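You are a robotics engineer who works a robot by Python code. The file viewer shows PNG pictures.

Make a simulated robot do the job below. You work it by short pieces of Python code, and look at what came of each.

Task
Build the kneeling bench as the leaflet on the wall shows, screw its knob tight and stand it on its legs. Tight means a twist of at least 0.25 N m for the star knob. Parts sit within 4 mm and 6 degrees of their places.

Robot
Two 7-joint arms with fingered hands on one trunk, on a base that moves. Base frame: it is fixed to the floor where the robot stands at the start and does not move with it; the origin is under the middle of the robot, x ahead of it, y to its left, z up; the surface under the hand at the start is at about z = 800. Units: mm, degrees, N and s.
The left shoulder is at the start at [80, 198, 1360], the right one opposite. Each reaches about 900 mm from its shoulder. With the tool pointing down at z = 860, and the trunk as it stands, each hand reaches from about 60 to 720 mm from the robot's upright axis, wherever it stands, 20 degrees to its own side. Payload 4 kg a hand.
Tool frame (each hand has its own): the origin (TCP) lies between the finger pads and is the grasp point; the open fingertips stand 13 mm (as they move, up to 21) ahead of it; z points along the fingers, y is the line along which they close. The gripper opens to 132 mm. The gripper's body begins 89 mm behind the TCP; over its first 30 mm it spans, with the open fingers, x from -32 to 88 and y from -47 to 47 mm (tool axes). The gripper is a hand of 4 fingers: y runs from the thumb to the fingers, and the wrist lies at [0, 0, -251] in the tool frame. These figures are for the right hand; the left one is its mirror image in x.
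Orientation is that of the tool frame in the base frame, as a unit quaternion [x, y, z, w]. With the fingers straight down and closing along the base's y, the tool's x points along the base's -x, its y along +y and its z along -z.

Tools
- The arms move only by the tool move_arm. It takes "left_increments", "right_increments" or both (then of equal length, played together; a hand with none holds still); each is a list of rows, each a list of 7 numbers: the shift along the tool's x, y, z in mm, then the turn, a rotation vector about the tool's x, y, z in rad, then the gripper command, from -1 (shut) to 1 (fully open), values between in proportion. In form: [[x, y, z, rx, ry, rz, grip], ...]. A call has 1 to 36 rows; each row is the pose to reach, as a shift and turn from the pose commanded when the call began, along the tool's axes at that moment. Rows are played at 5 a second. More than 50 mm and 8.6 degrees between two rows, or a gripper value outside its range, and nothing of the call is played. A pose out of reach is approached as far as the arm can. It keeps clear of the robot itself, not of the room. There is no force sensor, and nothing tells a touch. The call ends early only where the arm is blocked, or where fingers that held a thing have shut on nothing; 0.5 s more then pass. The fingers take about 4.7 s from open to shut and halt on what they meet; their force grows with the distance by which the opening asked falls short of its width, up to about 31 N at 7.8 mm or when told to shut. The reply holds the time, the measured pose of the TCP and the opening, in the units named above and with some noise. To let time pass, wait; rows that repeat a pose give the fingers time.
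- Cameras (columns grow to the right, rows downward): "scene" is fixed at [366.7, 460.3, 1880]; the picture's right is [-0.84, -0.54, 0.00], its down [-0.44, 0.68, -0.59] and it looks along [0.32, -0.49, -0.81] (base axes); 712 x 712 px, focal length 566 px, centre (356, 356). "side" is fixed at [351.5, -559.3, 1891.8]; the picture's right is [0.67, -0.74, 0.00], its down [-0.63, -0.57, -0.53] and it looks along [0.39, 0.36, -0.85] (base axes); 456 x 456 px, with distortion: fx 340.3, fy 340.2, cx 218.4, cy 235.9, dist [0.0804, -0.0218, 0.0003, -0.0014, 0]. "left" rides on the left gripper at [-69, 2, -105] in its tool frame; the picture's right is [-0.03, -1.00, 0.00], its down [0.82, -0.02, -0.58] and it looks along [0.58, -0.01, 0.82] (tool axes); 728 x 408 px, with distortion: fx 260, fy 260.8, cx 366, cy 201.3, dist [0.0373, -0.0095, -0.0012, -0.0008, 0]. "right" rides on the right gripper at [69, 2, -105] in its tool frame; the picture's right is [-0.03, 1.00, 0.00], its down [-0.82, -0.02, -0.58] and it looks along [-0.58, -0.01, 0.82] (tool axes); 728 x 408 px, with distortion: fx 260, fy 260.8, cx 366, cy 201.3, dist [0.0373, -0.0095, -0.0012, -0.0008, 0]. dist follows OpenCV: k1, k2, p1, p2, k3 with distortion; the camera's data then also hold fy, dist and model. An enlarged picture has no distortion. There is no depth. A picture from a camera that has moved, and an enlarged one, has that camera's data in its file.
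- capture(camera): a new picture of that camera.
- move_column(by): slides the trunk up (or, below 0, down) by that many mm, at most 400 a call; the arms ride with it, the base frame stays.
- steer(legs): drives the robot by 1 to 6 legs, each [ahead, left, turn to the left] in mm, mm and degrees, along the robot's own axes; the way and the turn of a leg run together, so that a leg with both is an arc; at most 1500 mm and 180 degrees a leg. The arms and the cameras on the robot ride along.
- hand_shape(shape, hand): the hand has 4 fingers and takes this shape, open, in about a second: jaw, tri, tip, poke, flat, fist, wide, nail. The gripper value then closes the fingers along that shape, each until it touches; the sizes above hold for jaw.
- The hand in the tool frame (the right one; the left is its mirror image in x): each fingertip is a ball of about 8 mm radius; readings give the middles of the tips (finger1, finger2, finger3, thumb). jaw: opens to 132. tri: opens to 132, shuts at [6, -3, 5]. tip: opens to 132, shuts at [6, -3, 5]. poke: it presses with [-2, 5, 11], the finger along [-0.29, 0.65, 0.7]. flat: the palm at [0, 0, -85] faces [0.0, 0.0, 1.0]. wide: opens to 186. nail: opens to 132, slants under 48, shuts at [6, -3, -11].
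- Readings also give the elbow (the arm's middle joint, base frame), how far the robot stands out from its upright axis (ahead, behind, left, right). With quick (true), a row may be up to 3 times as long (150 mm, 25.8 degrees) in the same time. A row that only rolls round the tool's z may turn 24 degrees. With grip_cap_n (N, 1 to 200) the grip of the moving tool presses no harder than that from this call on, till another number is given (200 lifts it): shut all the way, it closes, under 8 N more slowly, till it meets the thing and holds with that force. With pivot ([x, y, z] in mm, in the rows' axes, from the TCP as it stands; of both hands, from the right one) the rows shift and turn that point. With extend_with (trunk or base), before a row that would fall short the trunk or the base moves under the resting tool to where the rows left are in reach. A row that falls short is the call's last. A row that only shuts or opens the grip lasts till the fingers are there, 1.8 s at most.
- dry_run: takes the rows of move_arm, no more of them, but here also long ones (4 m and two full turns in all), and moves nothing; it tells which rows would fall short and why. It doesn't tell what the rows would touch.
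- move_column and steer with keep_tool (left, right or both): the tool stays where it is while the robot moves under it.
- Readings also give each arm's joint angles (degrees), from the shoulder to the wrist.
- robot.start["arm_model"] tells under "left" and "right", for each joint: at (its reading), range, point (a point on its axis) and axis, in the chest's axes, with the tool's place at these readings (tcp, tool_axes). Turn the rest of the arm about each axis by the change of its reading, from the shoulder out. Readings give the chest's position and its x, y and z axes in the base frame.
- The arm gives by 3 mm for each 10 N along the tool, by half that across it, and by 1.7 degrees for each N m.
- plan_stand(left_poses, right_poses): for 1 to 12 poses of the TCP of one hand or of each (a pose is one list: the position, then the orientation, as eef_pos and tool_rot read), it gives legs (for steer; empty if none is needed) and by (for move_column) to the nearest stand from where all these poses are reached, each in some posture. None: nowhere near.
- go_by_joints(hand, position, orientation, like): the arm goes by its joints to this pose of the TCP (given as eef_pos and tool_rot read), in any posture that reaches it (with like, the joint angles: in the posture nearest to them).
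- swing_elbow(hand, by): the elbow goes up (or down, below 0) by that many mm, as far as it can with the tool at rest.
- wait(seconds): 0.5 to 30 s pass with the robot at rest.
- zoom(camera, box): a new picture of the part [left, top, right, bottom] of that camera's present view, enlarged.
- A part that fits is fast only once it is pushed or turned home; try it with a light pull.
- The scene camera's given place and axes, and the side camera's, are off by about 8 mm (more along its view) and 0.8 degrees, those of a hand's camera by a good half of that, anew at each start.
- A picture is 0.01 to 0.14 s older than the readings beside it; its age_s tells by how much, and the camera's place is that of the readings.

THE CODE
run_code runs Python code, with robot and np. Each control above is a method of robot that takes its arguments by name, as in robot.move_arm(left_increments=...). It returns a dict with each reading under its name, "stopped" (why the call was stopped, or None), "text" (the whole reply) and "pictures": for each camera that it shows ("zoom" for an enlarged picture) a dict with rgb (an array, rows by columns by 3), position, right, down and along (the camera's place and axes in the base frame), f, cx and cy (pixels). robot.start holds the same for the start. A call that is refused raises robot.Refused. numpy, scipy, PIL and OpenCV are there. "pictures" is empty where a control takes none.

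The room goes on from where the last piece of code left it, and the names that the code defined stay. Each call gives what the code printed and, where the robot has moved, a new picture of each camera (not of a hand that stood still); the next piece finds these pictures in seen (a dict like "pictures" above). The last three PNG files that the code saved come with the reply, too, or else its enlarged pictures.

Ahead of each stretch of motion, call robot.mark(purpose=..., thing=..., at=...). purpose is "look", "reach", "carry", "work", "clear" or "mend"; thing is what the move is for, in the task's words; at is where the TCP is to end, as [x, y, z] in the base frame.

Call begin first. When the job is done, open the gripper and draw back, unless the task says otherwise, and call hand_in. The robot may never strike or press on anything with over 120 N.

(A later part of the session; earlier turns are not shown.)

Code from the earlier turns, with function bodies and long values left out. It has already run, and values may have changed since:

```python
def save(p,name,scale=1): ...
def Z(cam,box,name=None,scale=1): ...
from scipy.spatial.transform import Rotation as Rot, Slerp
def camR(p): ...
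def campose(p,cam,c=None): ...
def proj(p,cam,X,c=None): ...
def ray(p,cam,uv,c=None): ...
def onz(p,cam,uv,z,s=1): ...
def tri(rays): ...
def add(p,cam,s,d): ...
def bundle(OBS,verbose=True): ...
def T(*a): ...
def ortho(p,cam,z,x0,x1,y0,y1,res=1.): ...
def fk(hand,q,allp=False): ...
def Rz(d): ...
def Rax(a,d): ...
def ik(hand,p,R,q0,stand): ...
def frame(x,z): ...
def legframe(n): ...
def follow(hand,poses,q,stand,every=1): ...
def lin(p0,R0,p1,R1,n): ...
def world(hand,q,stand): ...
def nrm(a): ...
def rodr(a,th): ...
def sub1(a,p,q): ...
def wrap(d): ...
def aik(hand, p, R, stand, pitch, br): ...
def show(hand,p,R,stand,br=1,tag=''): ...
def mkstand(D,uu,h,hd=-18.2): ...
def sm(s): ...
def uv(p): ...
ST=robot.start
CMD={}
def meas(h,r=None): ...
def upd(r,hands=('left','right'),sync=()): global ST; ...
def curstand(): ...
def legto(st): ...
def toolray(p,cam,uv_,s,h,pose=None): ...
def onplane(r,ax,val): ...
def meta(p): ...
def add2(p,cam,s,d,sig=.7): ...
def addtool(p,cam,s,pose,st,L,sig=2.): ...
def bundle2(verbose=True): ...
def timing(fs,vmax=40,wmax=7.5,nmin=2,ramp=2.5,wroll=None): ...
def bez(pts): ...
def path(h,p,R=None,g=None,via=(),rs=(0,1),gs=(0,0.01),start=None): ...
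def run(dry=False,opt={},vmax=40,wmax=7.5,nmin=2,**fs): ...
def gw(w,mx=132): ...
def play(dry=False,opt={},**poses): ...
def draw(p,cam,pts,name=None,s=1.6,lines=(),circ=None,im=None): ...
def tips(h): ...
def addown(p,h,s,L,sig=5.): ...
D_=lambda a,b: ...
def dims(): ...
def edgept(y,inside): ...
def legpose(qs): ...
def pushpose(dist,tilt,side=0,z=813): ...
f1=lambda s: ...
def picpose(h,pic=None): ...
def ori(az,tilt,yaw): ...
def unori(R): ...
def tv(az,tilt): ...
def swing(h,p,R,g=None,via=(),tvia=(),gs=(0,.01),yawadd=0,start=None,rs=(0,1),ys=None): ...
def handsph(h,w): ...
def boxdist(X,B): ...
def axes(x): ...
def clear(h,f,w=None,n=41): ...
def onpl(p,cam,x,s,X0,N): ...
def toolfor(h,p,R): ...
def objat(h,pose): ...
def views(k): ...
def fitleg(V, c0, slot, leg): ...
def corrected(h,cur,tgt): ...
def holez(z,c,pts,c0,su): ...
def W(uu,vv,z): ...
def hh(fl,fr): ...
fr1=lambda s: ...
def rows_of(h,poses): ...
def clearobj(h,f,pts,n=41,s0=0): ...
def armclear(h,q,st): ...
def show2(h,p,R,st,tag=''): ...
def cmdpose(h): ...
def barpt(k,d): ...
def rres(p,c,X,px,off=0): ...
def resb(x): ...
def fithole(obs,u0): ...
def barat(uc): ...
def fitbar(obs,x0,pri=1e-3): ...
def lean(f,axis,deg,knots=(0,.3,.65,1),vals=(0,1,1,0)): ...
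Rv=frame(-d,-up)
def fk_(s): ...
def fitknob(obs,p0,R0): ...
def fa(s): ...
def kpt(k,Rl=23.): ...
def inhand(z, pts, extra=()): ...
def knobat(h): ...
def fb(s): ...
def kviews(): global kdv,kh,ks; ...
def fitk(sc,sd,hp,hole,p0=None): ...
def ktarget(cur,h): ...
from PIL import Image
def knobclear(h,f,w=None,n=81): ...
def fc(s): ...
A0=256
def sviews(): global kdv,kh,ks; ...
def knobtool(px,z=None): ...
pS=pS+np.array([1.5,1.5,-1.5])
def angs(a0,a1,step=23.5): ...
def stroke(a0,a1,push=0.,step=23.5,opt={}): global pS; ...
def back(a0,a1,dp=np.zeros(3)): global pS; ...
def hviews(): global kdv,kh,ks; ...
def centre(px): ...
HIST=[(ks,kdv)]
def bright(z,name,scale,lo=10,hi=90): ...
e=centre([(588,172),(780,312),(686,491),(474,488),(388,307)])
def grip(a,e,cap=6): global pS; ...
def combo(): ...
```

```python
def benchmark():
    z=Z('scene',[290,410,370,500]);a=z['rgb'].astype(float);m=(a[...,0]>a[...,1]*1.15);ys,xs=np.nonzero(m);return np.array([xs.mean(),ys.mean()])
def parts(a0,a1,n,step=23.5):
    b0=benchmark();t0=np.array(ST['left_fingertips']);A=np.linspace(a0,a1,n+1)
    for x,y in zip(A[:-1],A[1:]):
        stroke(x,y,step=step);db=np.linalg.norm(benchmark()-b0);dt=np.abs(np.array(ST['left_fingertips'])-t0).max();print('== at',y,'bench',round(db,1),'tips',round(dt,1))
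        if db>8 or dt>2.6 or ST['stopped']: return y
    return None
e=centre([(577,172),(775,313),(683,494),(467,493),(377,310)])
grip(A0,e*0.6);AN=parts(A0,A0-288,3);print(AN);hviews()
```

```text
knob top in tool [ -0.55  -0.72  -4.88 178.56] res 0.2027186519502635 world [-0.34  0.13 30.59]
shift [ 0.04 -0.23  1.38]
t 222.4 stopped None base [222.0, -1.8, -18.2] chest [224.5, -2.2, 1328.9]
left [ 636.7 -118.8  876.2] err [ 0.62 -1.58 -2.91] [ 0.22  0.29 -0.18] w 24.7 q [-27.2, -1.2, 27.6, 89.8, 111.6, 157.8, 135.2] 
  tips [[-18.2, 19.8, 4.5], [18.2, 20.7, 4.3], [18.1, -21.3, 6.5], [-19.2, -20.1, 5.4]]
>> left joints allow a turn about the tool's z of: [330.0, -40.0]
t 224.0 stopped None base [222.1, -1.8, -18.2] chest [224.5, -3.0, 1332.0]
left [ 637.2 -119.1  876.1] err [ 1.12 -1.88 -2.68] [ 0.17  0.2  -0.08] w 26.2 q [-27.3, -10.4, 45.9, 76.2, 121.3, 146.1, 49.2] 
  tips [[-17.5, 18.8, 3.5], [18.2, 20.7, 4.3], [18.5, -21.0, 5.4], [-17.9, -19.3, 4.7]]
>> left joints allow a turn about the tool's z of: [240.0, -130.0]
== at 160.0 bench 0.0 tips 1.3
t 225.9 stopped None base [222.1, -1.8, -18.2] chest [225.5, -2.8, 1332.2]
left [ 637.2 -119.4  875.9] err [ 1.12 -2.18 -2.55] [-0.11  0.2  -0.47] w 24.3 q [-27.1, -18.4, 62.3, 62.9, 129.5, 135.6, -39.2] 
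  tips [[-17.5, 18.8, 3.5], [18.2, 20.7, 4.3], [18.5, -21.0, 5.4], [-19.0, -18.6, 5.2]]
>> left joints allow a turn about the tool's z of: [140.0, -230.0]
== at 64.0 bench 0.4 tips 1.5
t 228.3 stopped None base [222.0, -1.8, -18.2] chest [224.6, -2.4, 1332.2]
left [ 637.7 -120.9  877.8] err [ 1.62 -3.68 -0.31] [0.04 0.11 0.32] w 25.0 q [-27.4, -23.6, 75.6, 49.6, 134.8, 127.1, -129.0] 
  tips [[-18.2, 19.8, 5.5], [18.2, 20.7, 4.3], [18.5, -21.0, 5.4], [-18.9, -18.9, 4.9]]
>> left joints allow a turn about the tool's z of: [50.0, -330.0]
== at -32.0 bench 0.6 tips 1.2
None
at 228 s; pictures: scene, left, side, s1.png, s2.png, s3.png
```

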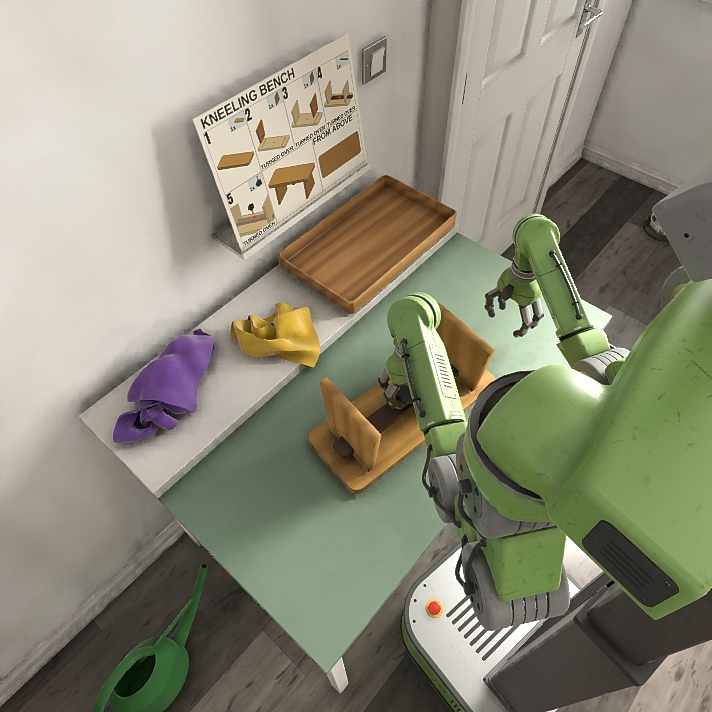

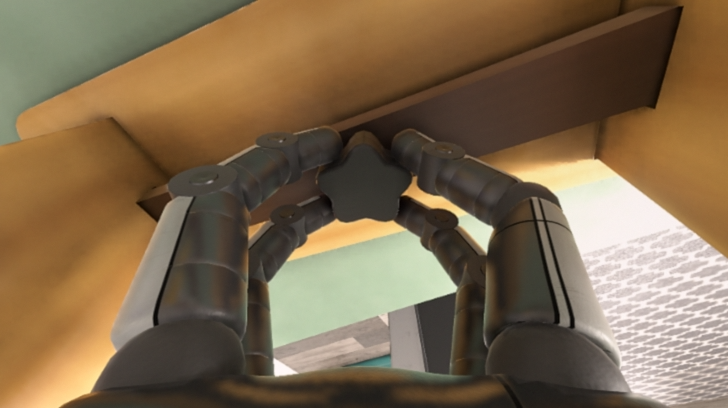

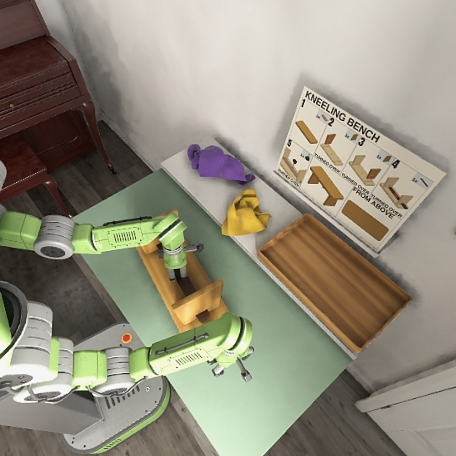

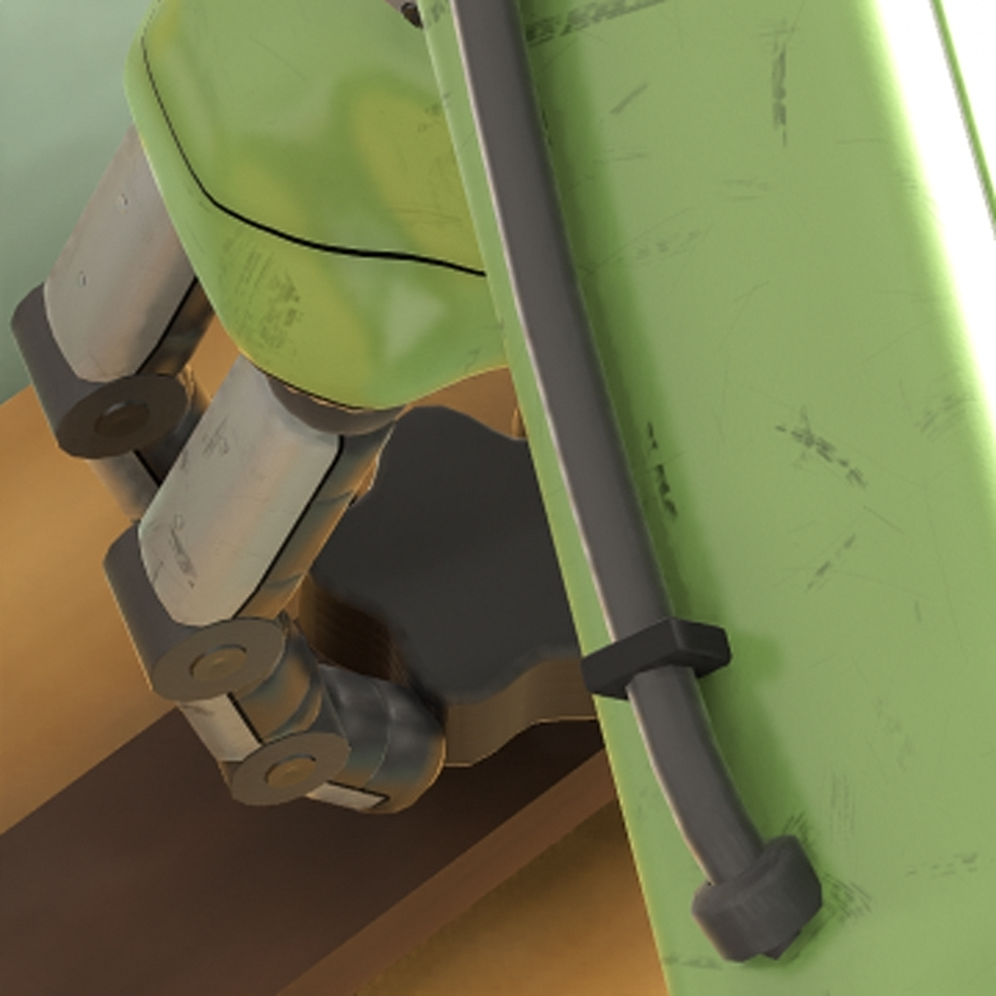

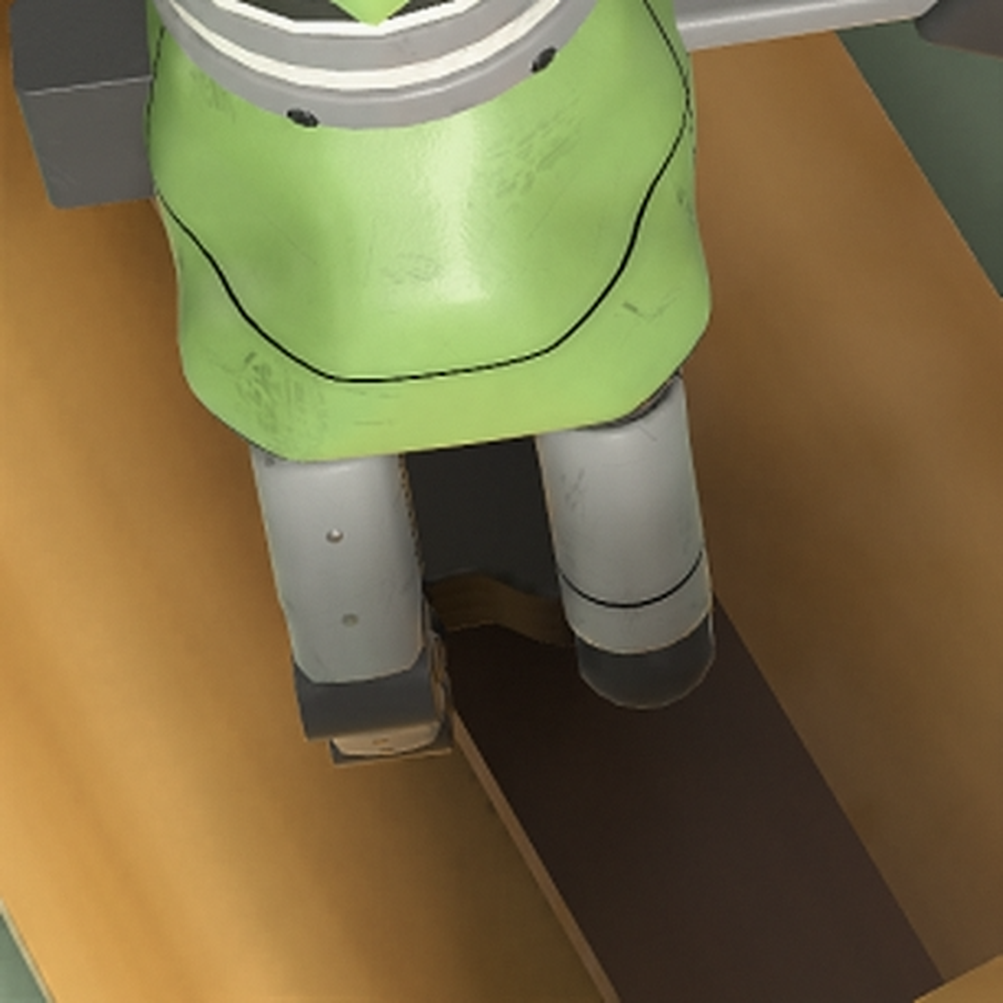

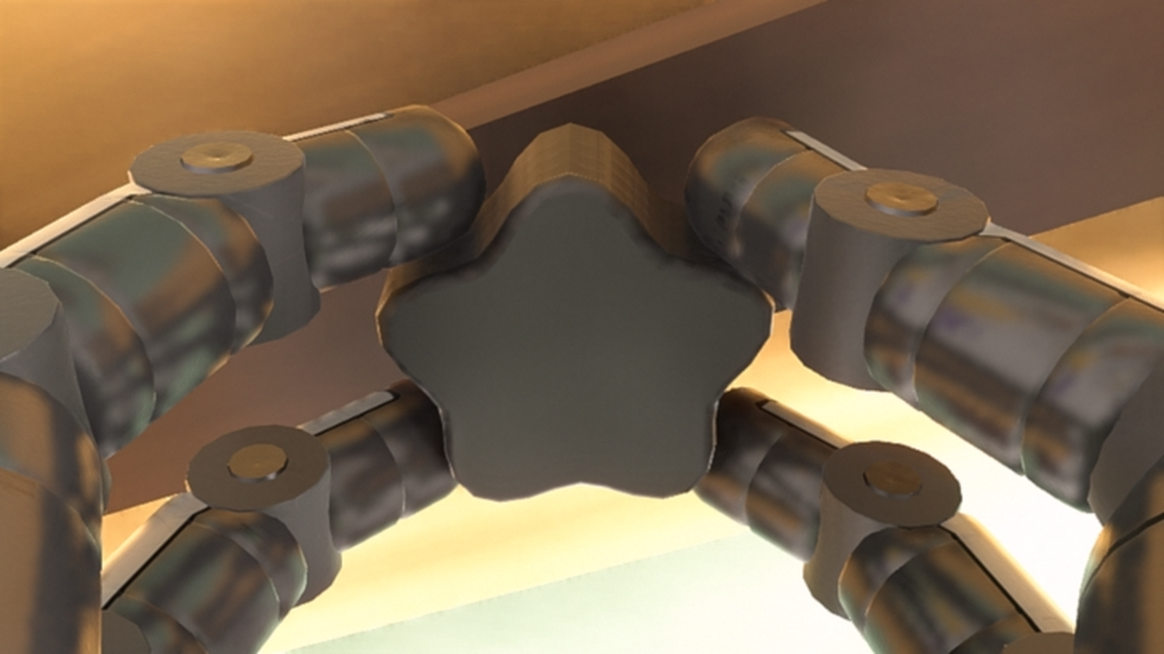

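```python
back(A0-288,A0,np.array([0,0.3,0]));grip(A0,np.zeros(3));AN=parts(A0,A0-288,6,step=24.1);print(AN);hviews()
```

```text
t 233.6 stopped None base [222.0, -1.8, -18.2] chest [224.6, -2.8, 1332.2]
left [ 637.3 -120.4  879.1] err [ 1.22 -3.48  0.99] [0.03 0.16 0.07] w 51.1 q [-27.2, 0.8, 23.9, 91.9, 110.5, 158.9, 134.3] 
  tips [[-18.9, 32.5, 4.3], [18.1, 32.1, 4.5], [17.6, -34.1, 4.9], [-18.1, -32.8, 5.2]]
>> left joints allow a turn about the tool's z of: [330.0, -40.0]
t 235.9 stopped None base [222.0, -1.8, -18.2] chest [224.5, -2.9, 1332.2]
left [ 637.2 -120.5  879.1] err [ 1.12 -3.58  0.99] [0.03 0.16 0.07] w 25.1 q [-27.3, 0.8, 23.8, 91.9, 110.5, 158.9, 134.4] 
  tips [[-18.2, 18.2, 4.9], [18.3, 20.2, 5.5], [17.1, -23.6, 4.9], [-19.0, -19.0, 4.8]]
>> left joints allow a turn about the tool's z of: [330.0, -40.0]
t 237.0 stopped None base [222.0, -1.8, -18.2] chest [223.9, -2.5, 1331.4]
left [ 637.4 -119.8  878.5] err [ 1.32 -2.88  0.55] [ 0.    0.   -0.27] w 25.5 q [-27.2, -3.6, 32.2, 86.3, 115.3, 153.4, 90.8] 
  tips [[-18.1, 18.2, 3.1], [18.4, 19.7, 5.2], [18.2, -22.5, 4.7], [-19.0, -19.0, 4.8]]
>> left joints allow a turn about the tool's z of: [290.0, -90.0]
== at 208.0 bench 0.0 tips 1.8
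t 238.1 stopped None base [222.1, -1.8, -18.2] chest [225.1, -2.2, 1331.1]
left [ 637.  -119.3  878.7] err [ 0.92 -2.38  0.92] [ 0.11 -0.03 -0.19] w 24.5 q [-27.4, -8.2, 40.9, 80.4, 119.2, 148.6, 46.9] 
  tips [[-17.6, 18.1, 4.5], [18.4, 19.7, 5.2], [18.2, -22.5, 4.7], [-19.0, -19.0, 4.8]]
>> left joints allow a turn about the tool's z of: [240.0, -130.0]
== at 160.0 bench 0.0 tips 1.1
t 239.2 stopped None base [222.0, -1.8, -18.2] chest [225.0, -1.9, 1331.1]
left [ 635.6 -119.1  877.7] err [-0.48 -2.18  0.09] [0.16 0.02 0.12] w 25.1 q [-27.2, -12.1, 49.0, 73.9, 123.0, 143.9, 3.0] 
  tips [[-17.6, 18.1, 4.5], [18.4, 19.7, 5.2], [18.2, -22.5, 4.7], [-19.0, -19.0, 4.8]]
>> left joints allow a turn about the tool's z of: [190.0, -180.0]
== at 112.0 bench 0.1 tips 1.1
t 240.3 stopped None base [222.1, -1.8, -18.2] chest [224.0, -3.1, 1332.6]
left [ 636.  -119.   877.6] err [-0.08 -2.08  0.15] [ 0.    0.   -0.21] w 25.1 q [-27.2, -15.7, 56.8, 67.5, 126.7, 139.1, -41.6] 
  tips [[-17.6, 18.1, 4.5], [18.4, 19.7, 5.2], [18.2, -22.5, 4.7], [-17.8, -20.3, 5.4]]
>> left joints allow a turn about the tool's z of: [140.0, -230.0]
== at 64.0 bench 0.1 tips 1.3
t 241.7 stopped None base [222.1, -1.8, -18.2] chest [224.2, -3.0, 1332.7]
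left [ 638.5 -119.   876.6] err [ 2.42 -2.08 -0.68] [-0.02  0.23 -0.16] w 24.1 q [-27.2, -20.4, 67.7, 57.4, 131.5, 132.4, -84.9] 
  tips [[-17.6, 18.1, 4.5], [18.4, 19.7, 5.2], [18.2, -22.5, 4.7], [-18.7, -19.4, 5.7]]
>> left joints allow a turn about the tool's z of: [90.0, -280.0]
== at 16.0 bench 0.1 tips 1.1
t 242.8 stopped None base [222.1, -1.8, -18.2] chest [223.9, -3.3, 1331.0]
left [ 638.9 -119.4  876.3] err [ 2.82 -2.48 -0.81] [-0.11  0.04 -0.3 ] w 26.0 q [-27.1, -23.3, 74.4, 51.2, 134.5, 127.8, -130.2] 
  tips [[-18.4, 16.4, 4.4], [18.4, 19.7, 5.2], [17.8, -23.6, 5.2], [-19.1, -18.2, 4.2]]
>> left joints allow a turn about the tool's z of: [50.0, -330.0]
== at -32.0 bench 0.1 tips 1.8
None
at 243 s; pictures: scene, side, s1.png, s2.png, s3.png
```

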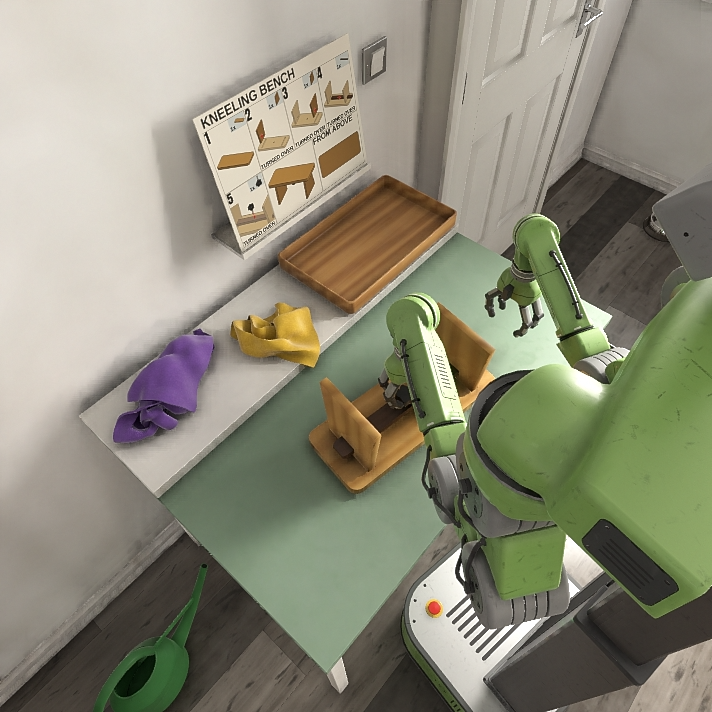

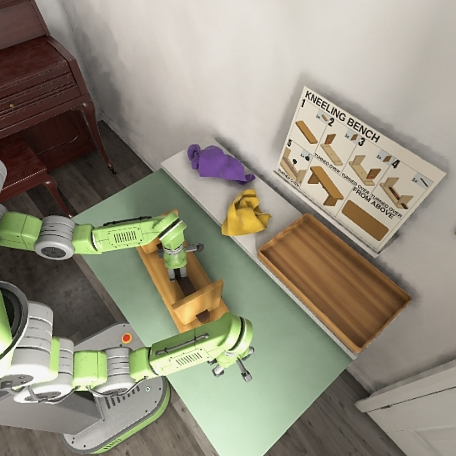

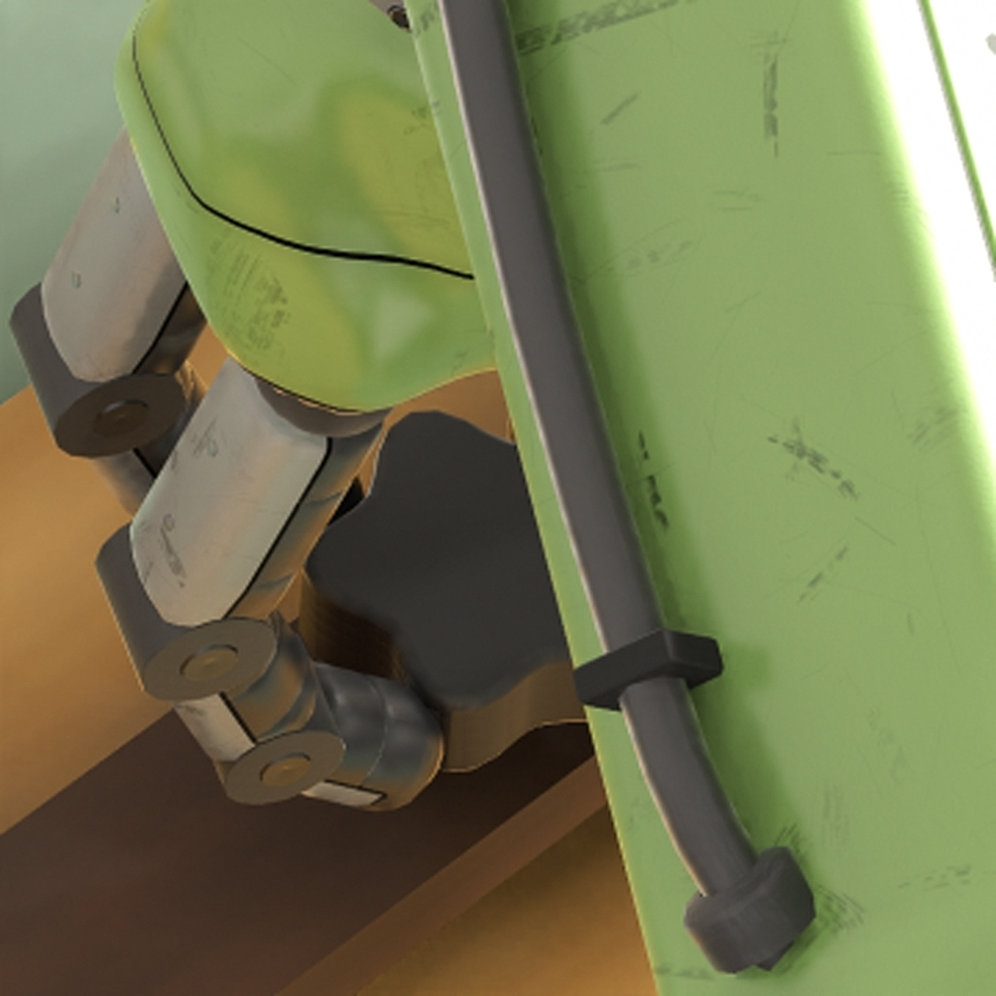

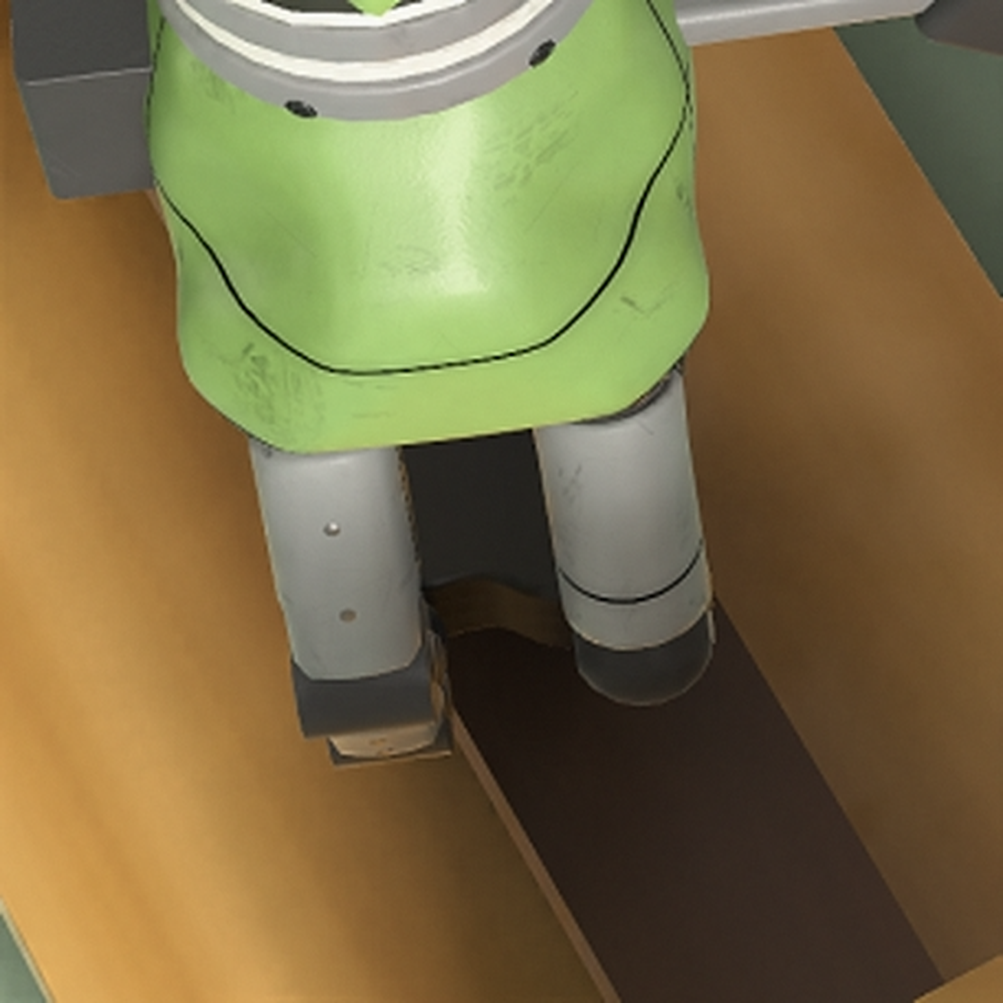

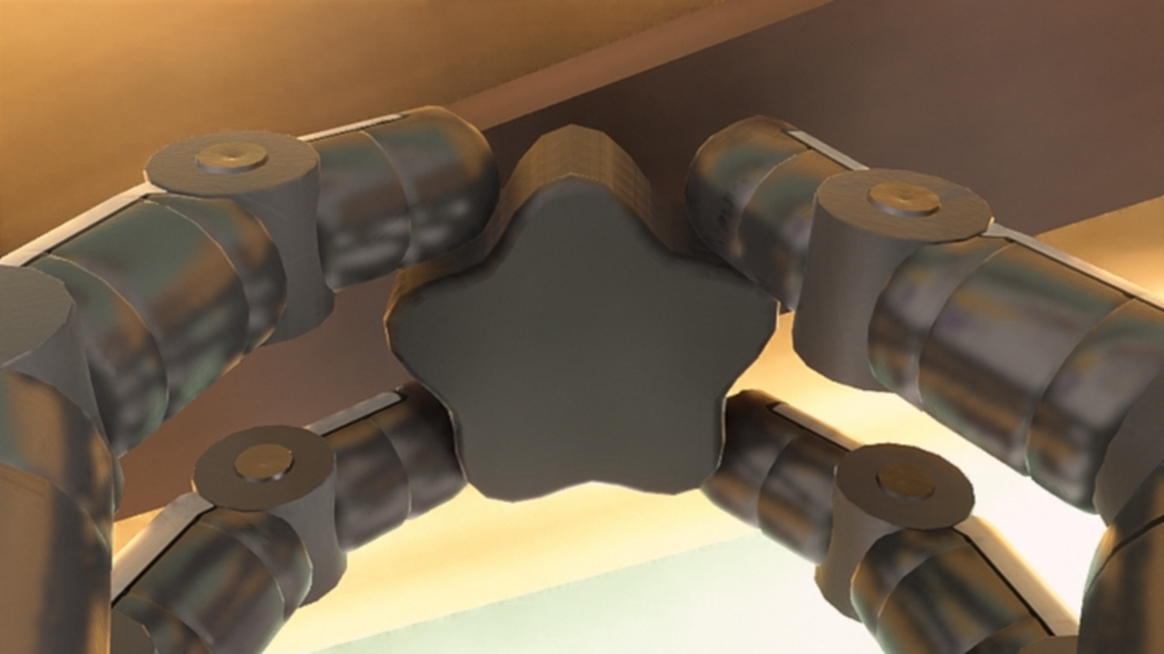

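```python
b0=benchmark();AN=A0-288
r=play(opt={'grip_cap_n':28},left=[(pS,Rz(AN-a)@Rv,-1.) for a in (1,3,6,10,14,18)]);AN-=18
print(benchmark()-b0);hviews()
```

```text
t 244.3 stopped None base [222.0, -1.8, -18.2] chest [223.5, -2.9, 1331.0]
left [ 637.5 -120.3  875.7] err [ 1.42 -3.38 -1.41] [-0.09  0.31  0.19] w 24.2 q [-27.0, -23.8, 76.3, 48.6, 135.7, 126.2, -146.7] 
  tips [[-18.1, 16.2, 3.5], [18.1, 19.0, 3.3], [17.8, -21.0, 3.2], [-19.8, -13.6, 3.1]]
>> left joints allow a turn about the tool's z of: [30.0, -340.0]
[0. 0.]
at 244 s; pictures: scene, left, side, s1.png, s2.png, s3.png
```

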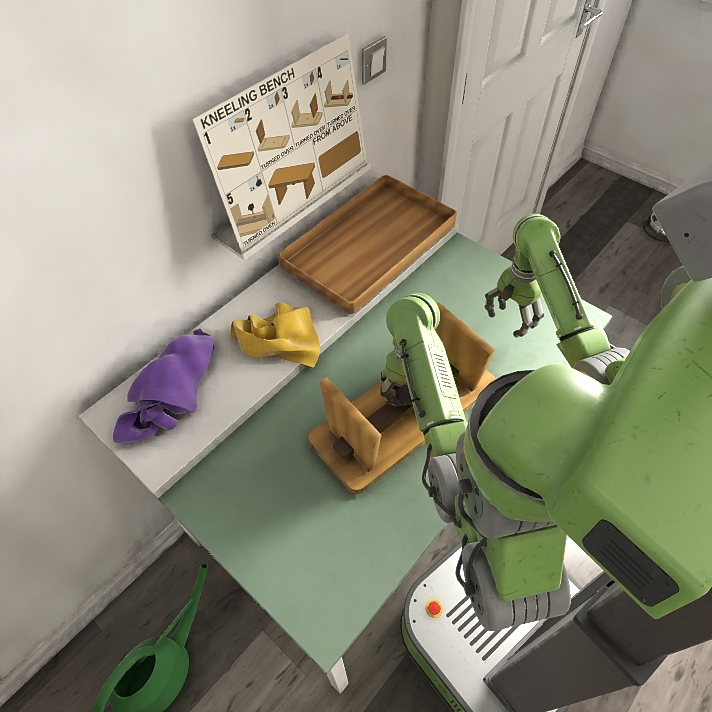

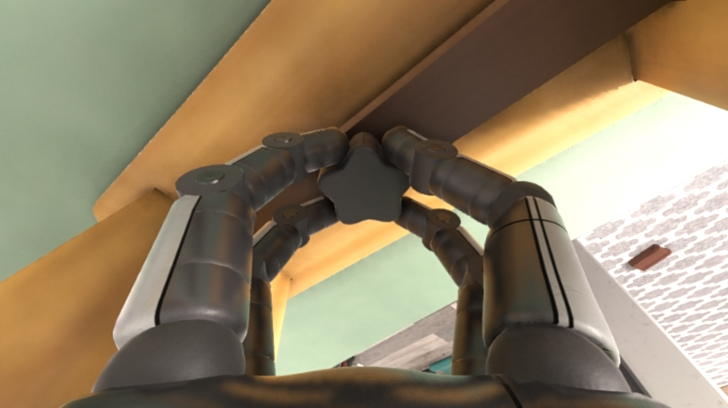

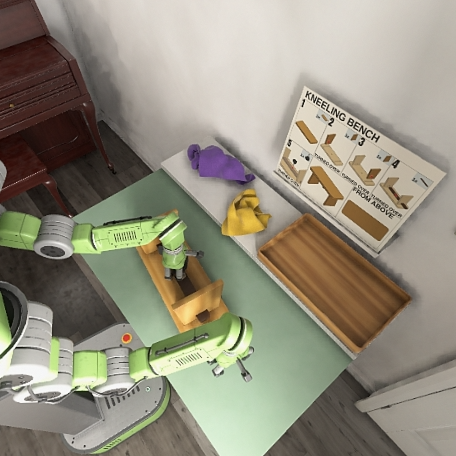

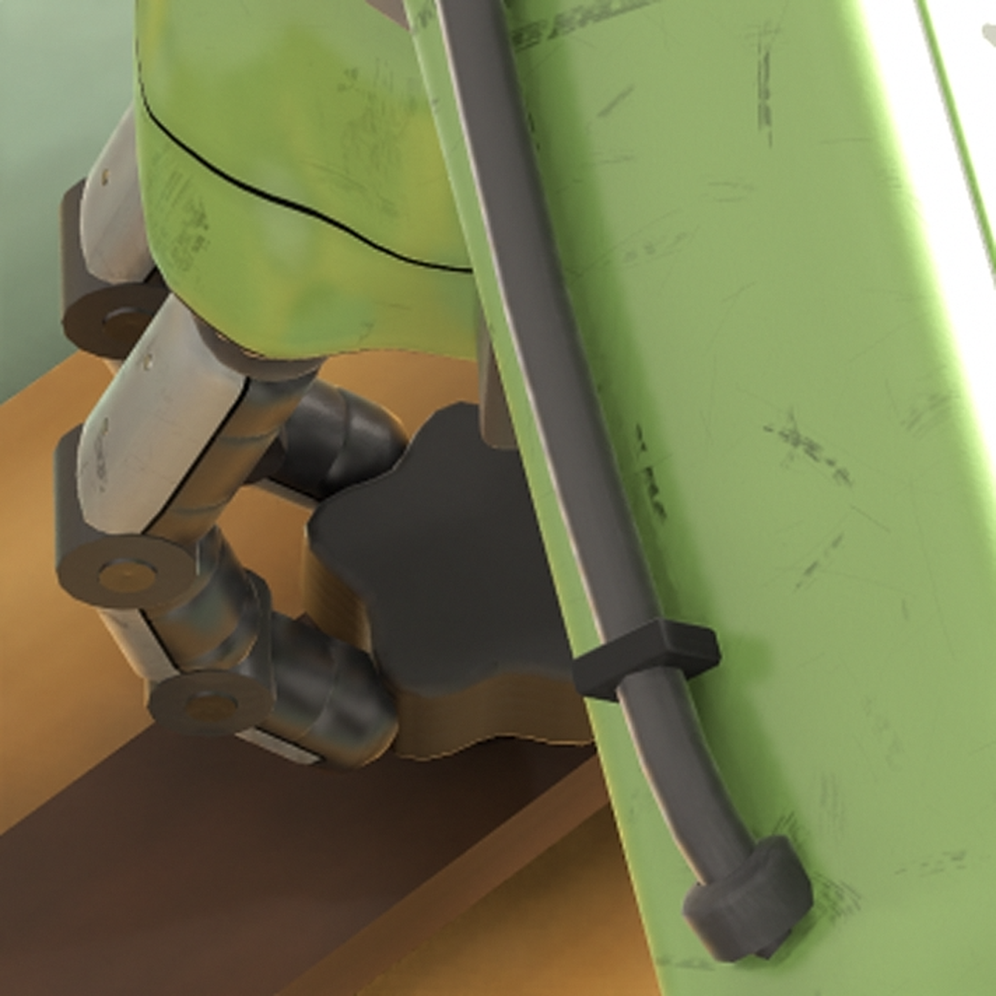

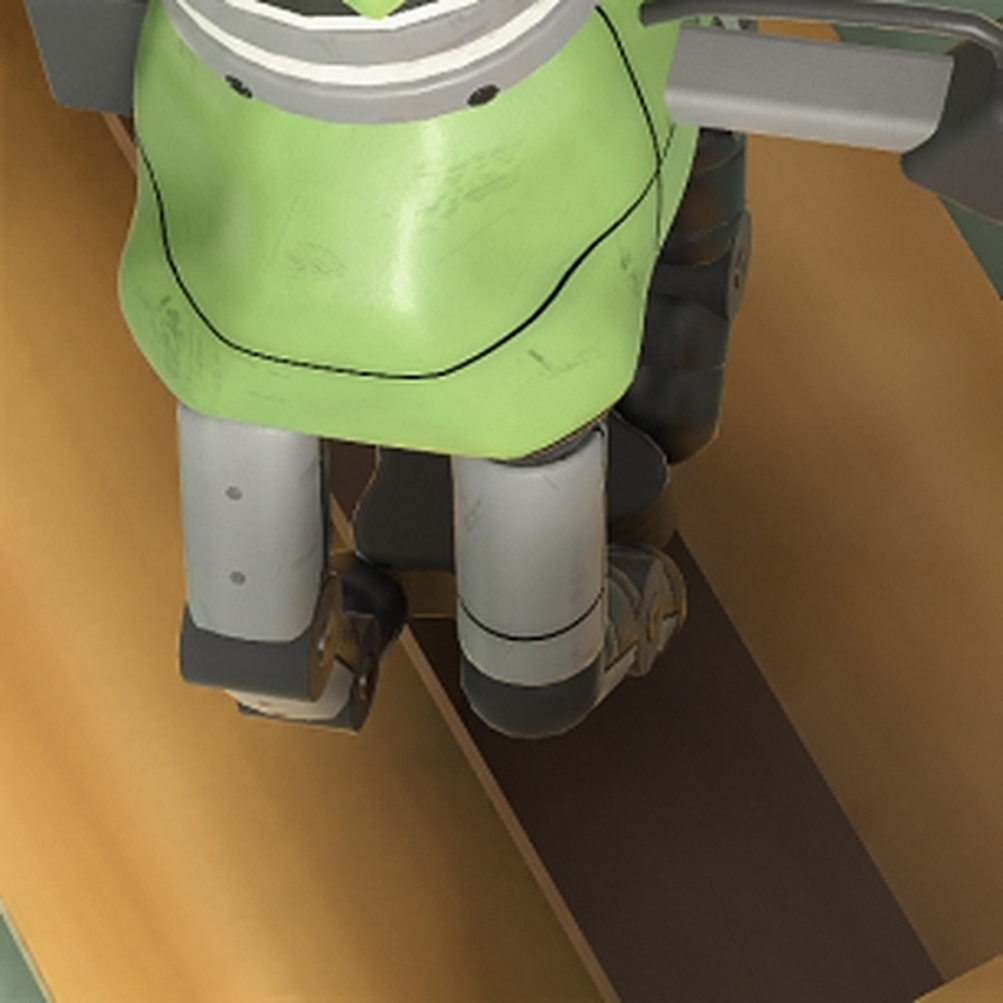

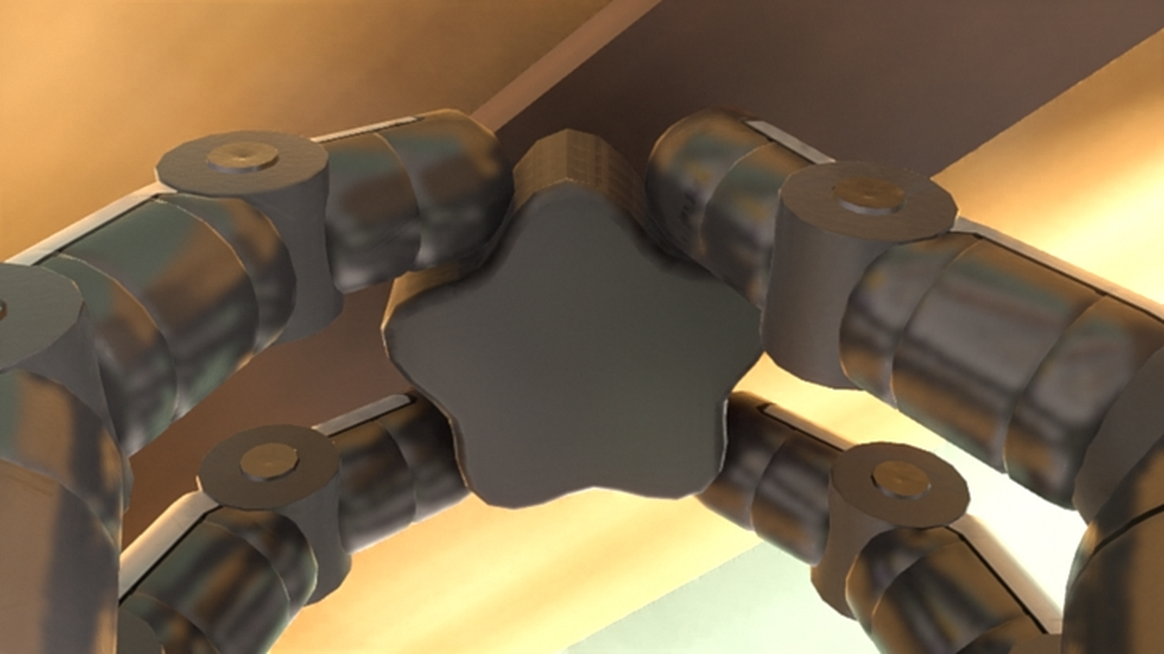

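```python
back(AN,242);grip(242,np.zeros(3),cap=18);AN=parts(242,242-288,8,step=18.1);print(AN);hviews()
```

```text
t 248.3 stopped None base [222.0, -1.8, -18.2] chest [224.4, -3.0, 1332.3]
left [ 637.7 -119.8  877.7] err [ 1.62 -2.88  0.59] [0.05 0.15 0.25] w 50.0 q [-27.2, -1.7, 28.0, 89.2, 113.9, 155.1, 124.0] 
  tips [[-18.3, 33.9, 4.7], [17.8, 33.4, 4.9], [18.5, -33.3, 5.6], [-19.2, -33.5, 4.8]]
>> left joints allow a turn about the tool's z of: [320.0, -50.0]
t 250.2 stopped None base [222.1, -1.8, -18.2] chest [224.9, -3.4, 1332.3]
left [ 636.8 -118.5  875.6] err [ 0.72 -1.58 -1.51] [ 0.05  0.15 -0.06] w 23.6 q [-27.2, -1.7, 27.9, 89.1, 114.1, 154.9, 123.9] 
  tips [[-18.1, 16.7, 4.9], [17.4, 19.9, 5.0], [17.4, -20.7, 4.6], [-19.2, -15.5, 4.2]]
>> left joints allow a turn about the tool's z of: [320.0, -50.0]
t 251.7 stopped None base [222.0, -1.8, -18.2] chest [224.8, -3.2, 1332.2]
left [ 636.8 -118.6  875.7] err [ 0.72 -1.68 -1.29] [0.09 0.13 0.58] w 23.5 q [-27.3, -4.7, 34.2, 84.6, 116.8, 151.6, 91.3] 
  tips [[-18.1, 16.7, 4.9], [17.4, 19.9, 5.0], [18.2, -20.4, 5.4], [-19.2, -15.5, 4.2]]
>> left joints allow a turn about the tool's z of: [280.0, -90.0]
== at 206.0 bench 0.0 tips 0.8
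t 252.8 stopped None base [222.1, -1.8, -18.2] chest [226.5, -3.0, 1331.2]
left [ 637.1 -118.9  875.6] err [ 1.02 -1.98 -1.26] [0.39 0.29 0.9 ] w 22.9 q [-27.4, -7.8, 40.4, 80.0, 119.6, 148.3, 58.5] 
  tips [[-17.6, 17.2, 3.5], [18.2, 18.8, 5.3], [18.2, -20.4, 5.4], [-19.4, -15.3, 3.9]]
>> left joints allow a turn about the tool's z of: [250.0, -120.0]
== at 170.0 bench 4.5 tips 1.4
t 253.8 stopped None base [222.0, -1.8, -18.2] chest [224.9, -2.1, 1331.5]
left [ 637.  -118.8  875.7] err [ 0.92 -1.88 -1.04] [ 0.26 -0.    0.76] w 21.9 q [-27.4, -10.8, 46.4, 75.5, 122.5, 144.5, 25.4] 
  tips [[-17.6, 17.2, 3.5], [18.3, 17.5, 4.4], [17.6, -22.5, 4.8], [-21.6, -14.2, 3.3]]
>> left joints allow a turn about the tool's z of: [210.0, -160.0]
== at 134.0 bench 85.2 tips 2.4
134.0
at 254 s; pictures: scene, left, side, s1.png, s2.png, s3.png
```

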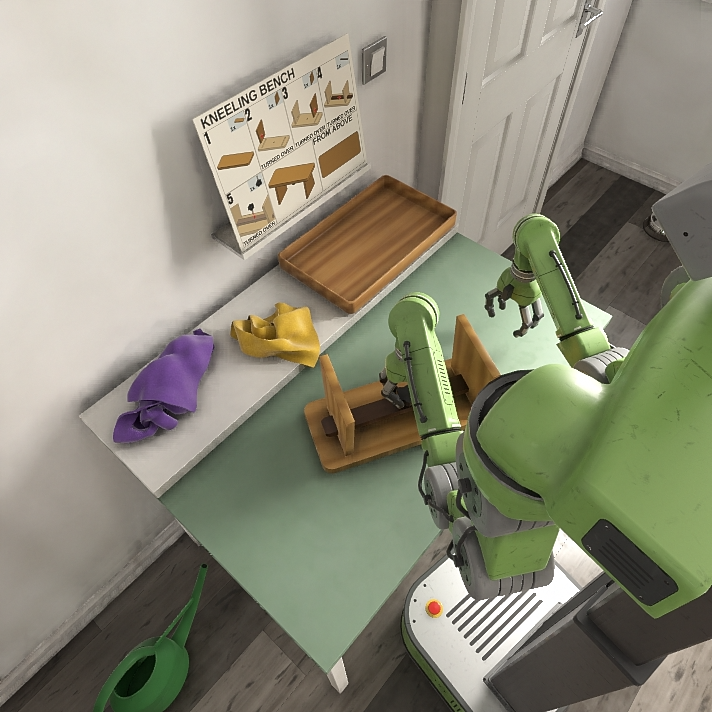

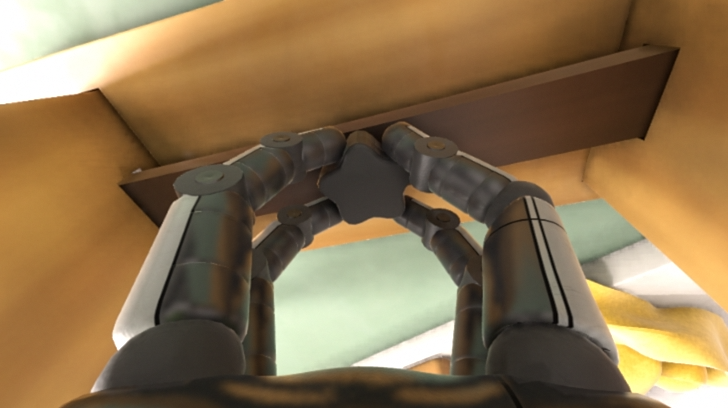

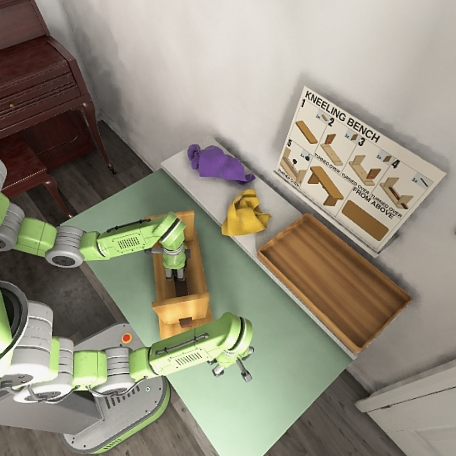

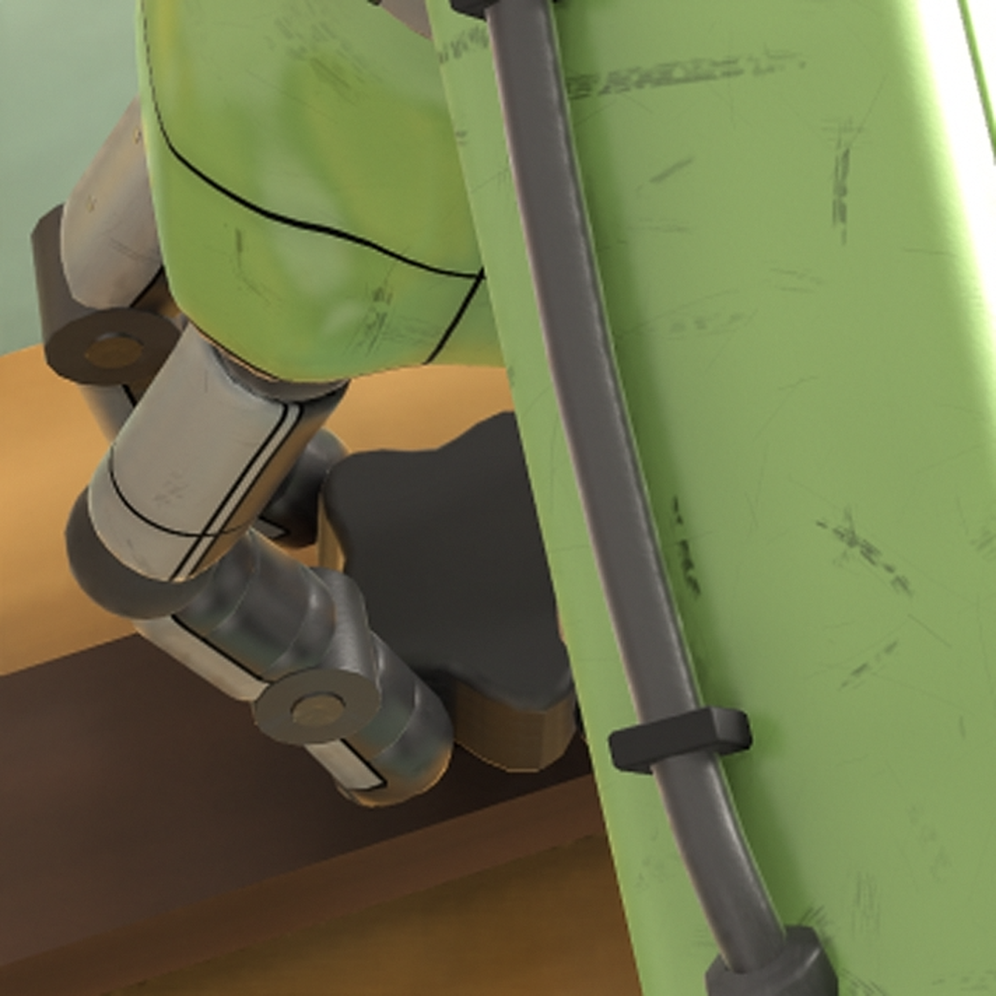

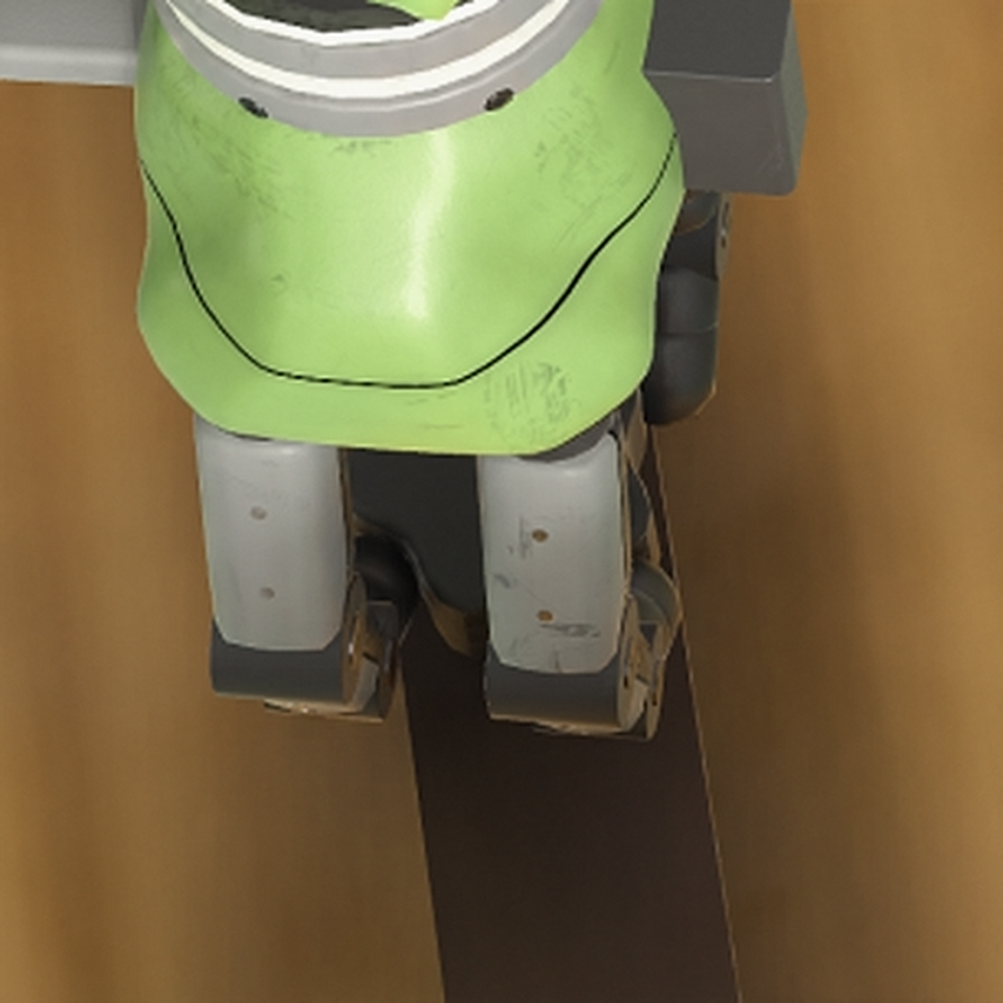

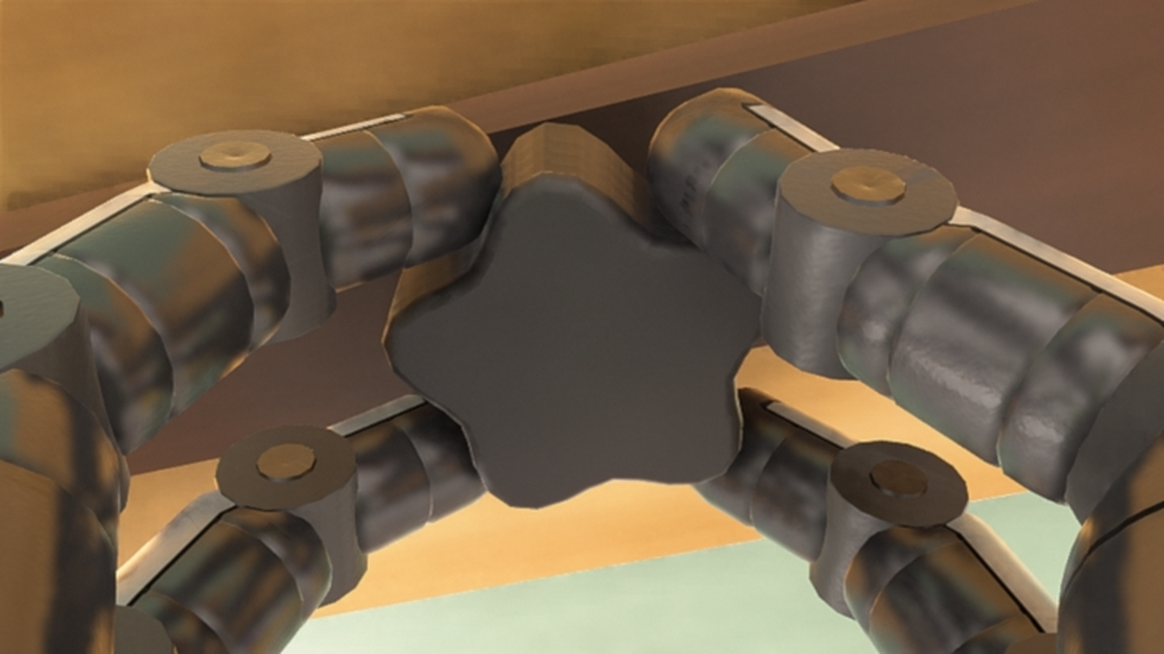

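```python
pp=picpose('left');print(np.degrees(Rot.from_matrix(pp[1]@CMD['left'][1].T).as_rotvec()))
b=Z('scene',[290,340,430,480],'s1.png',1.4);c=Z('side',[140,275,220,355],'s2.png',2.2);b2=Z('scene',[420,300,520,400],'s3.png',1.4)
```

```text
[0.09 0.03 0.59]
at 254 s; pictures: s1.png, s2.png, s3.png
```

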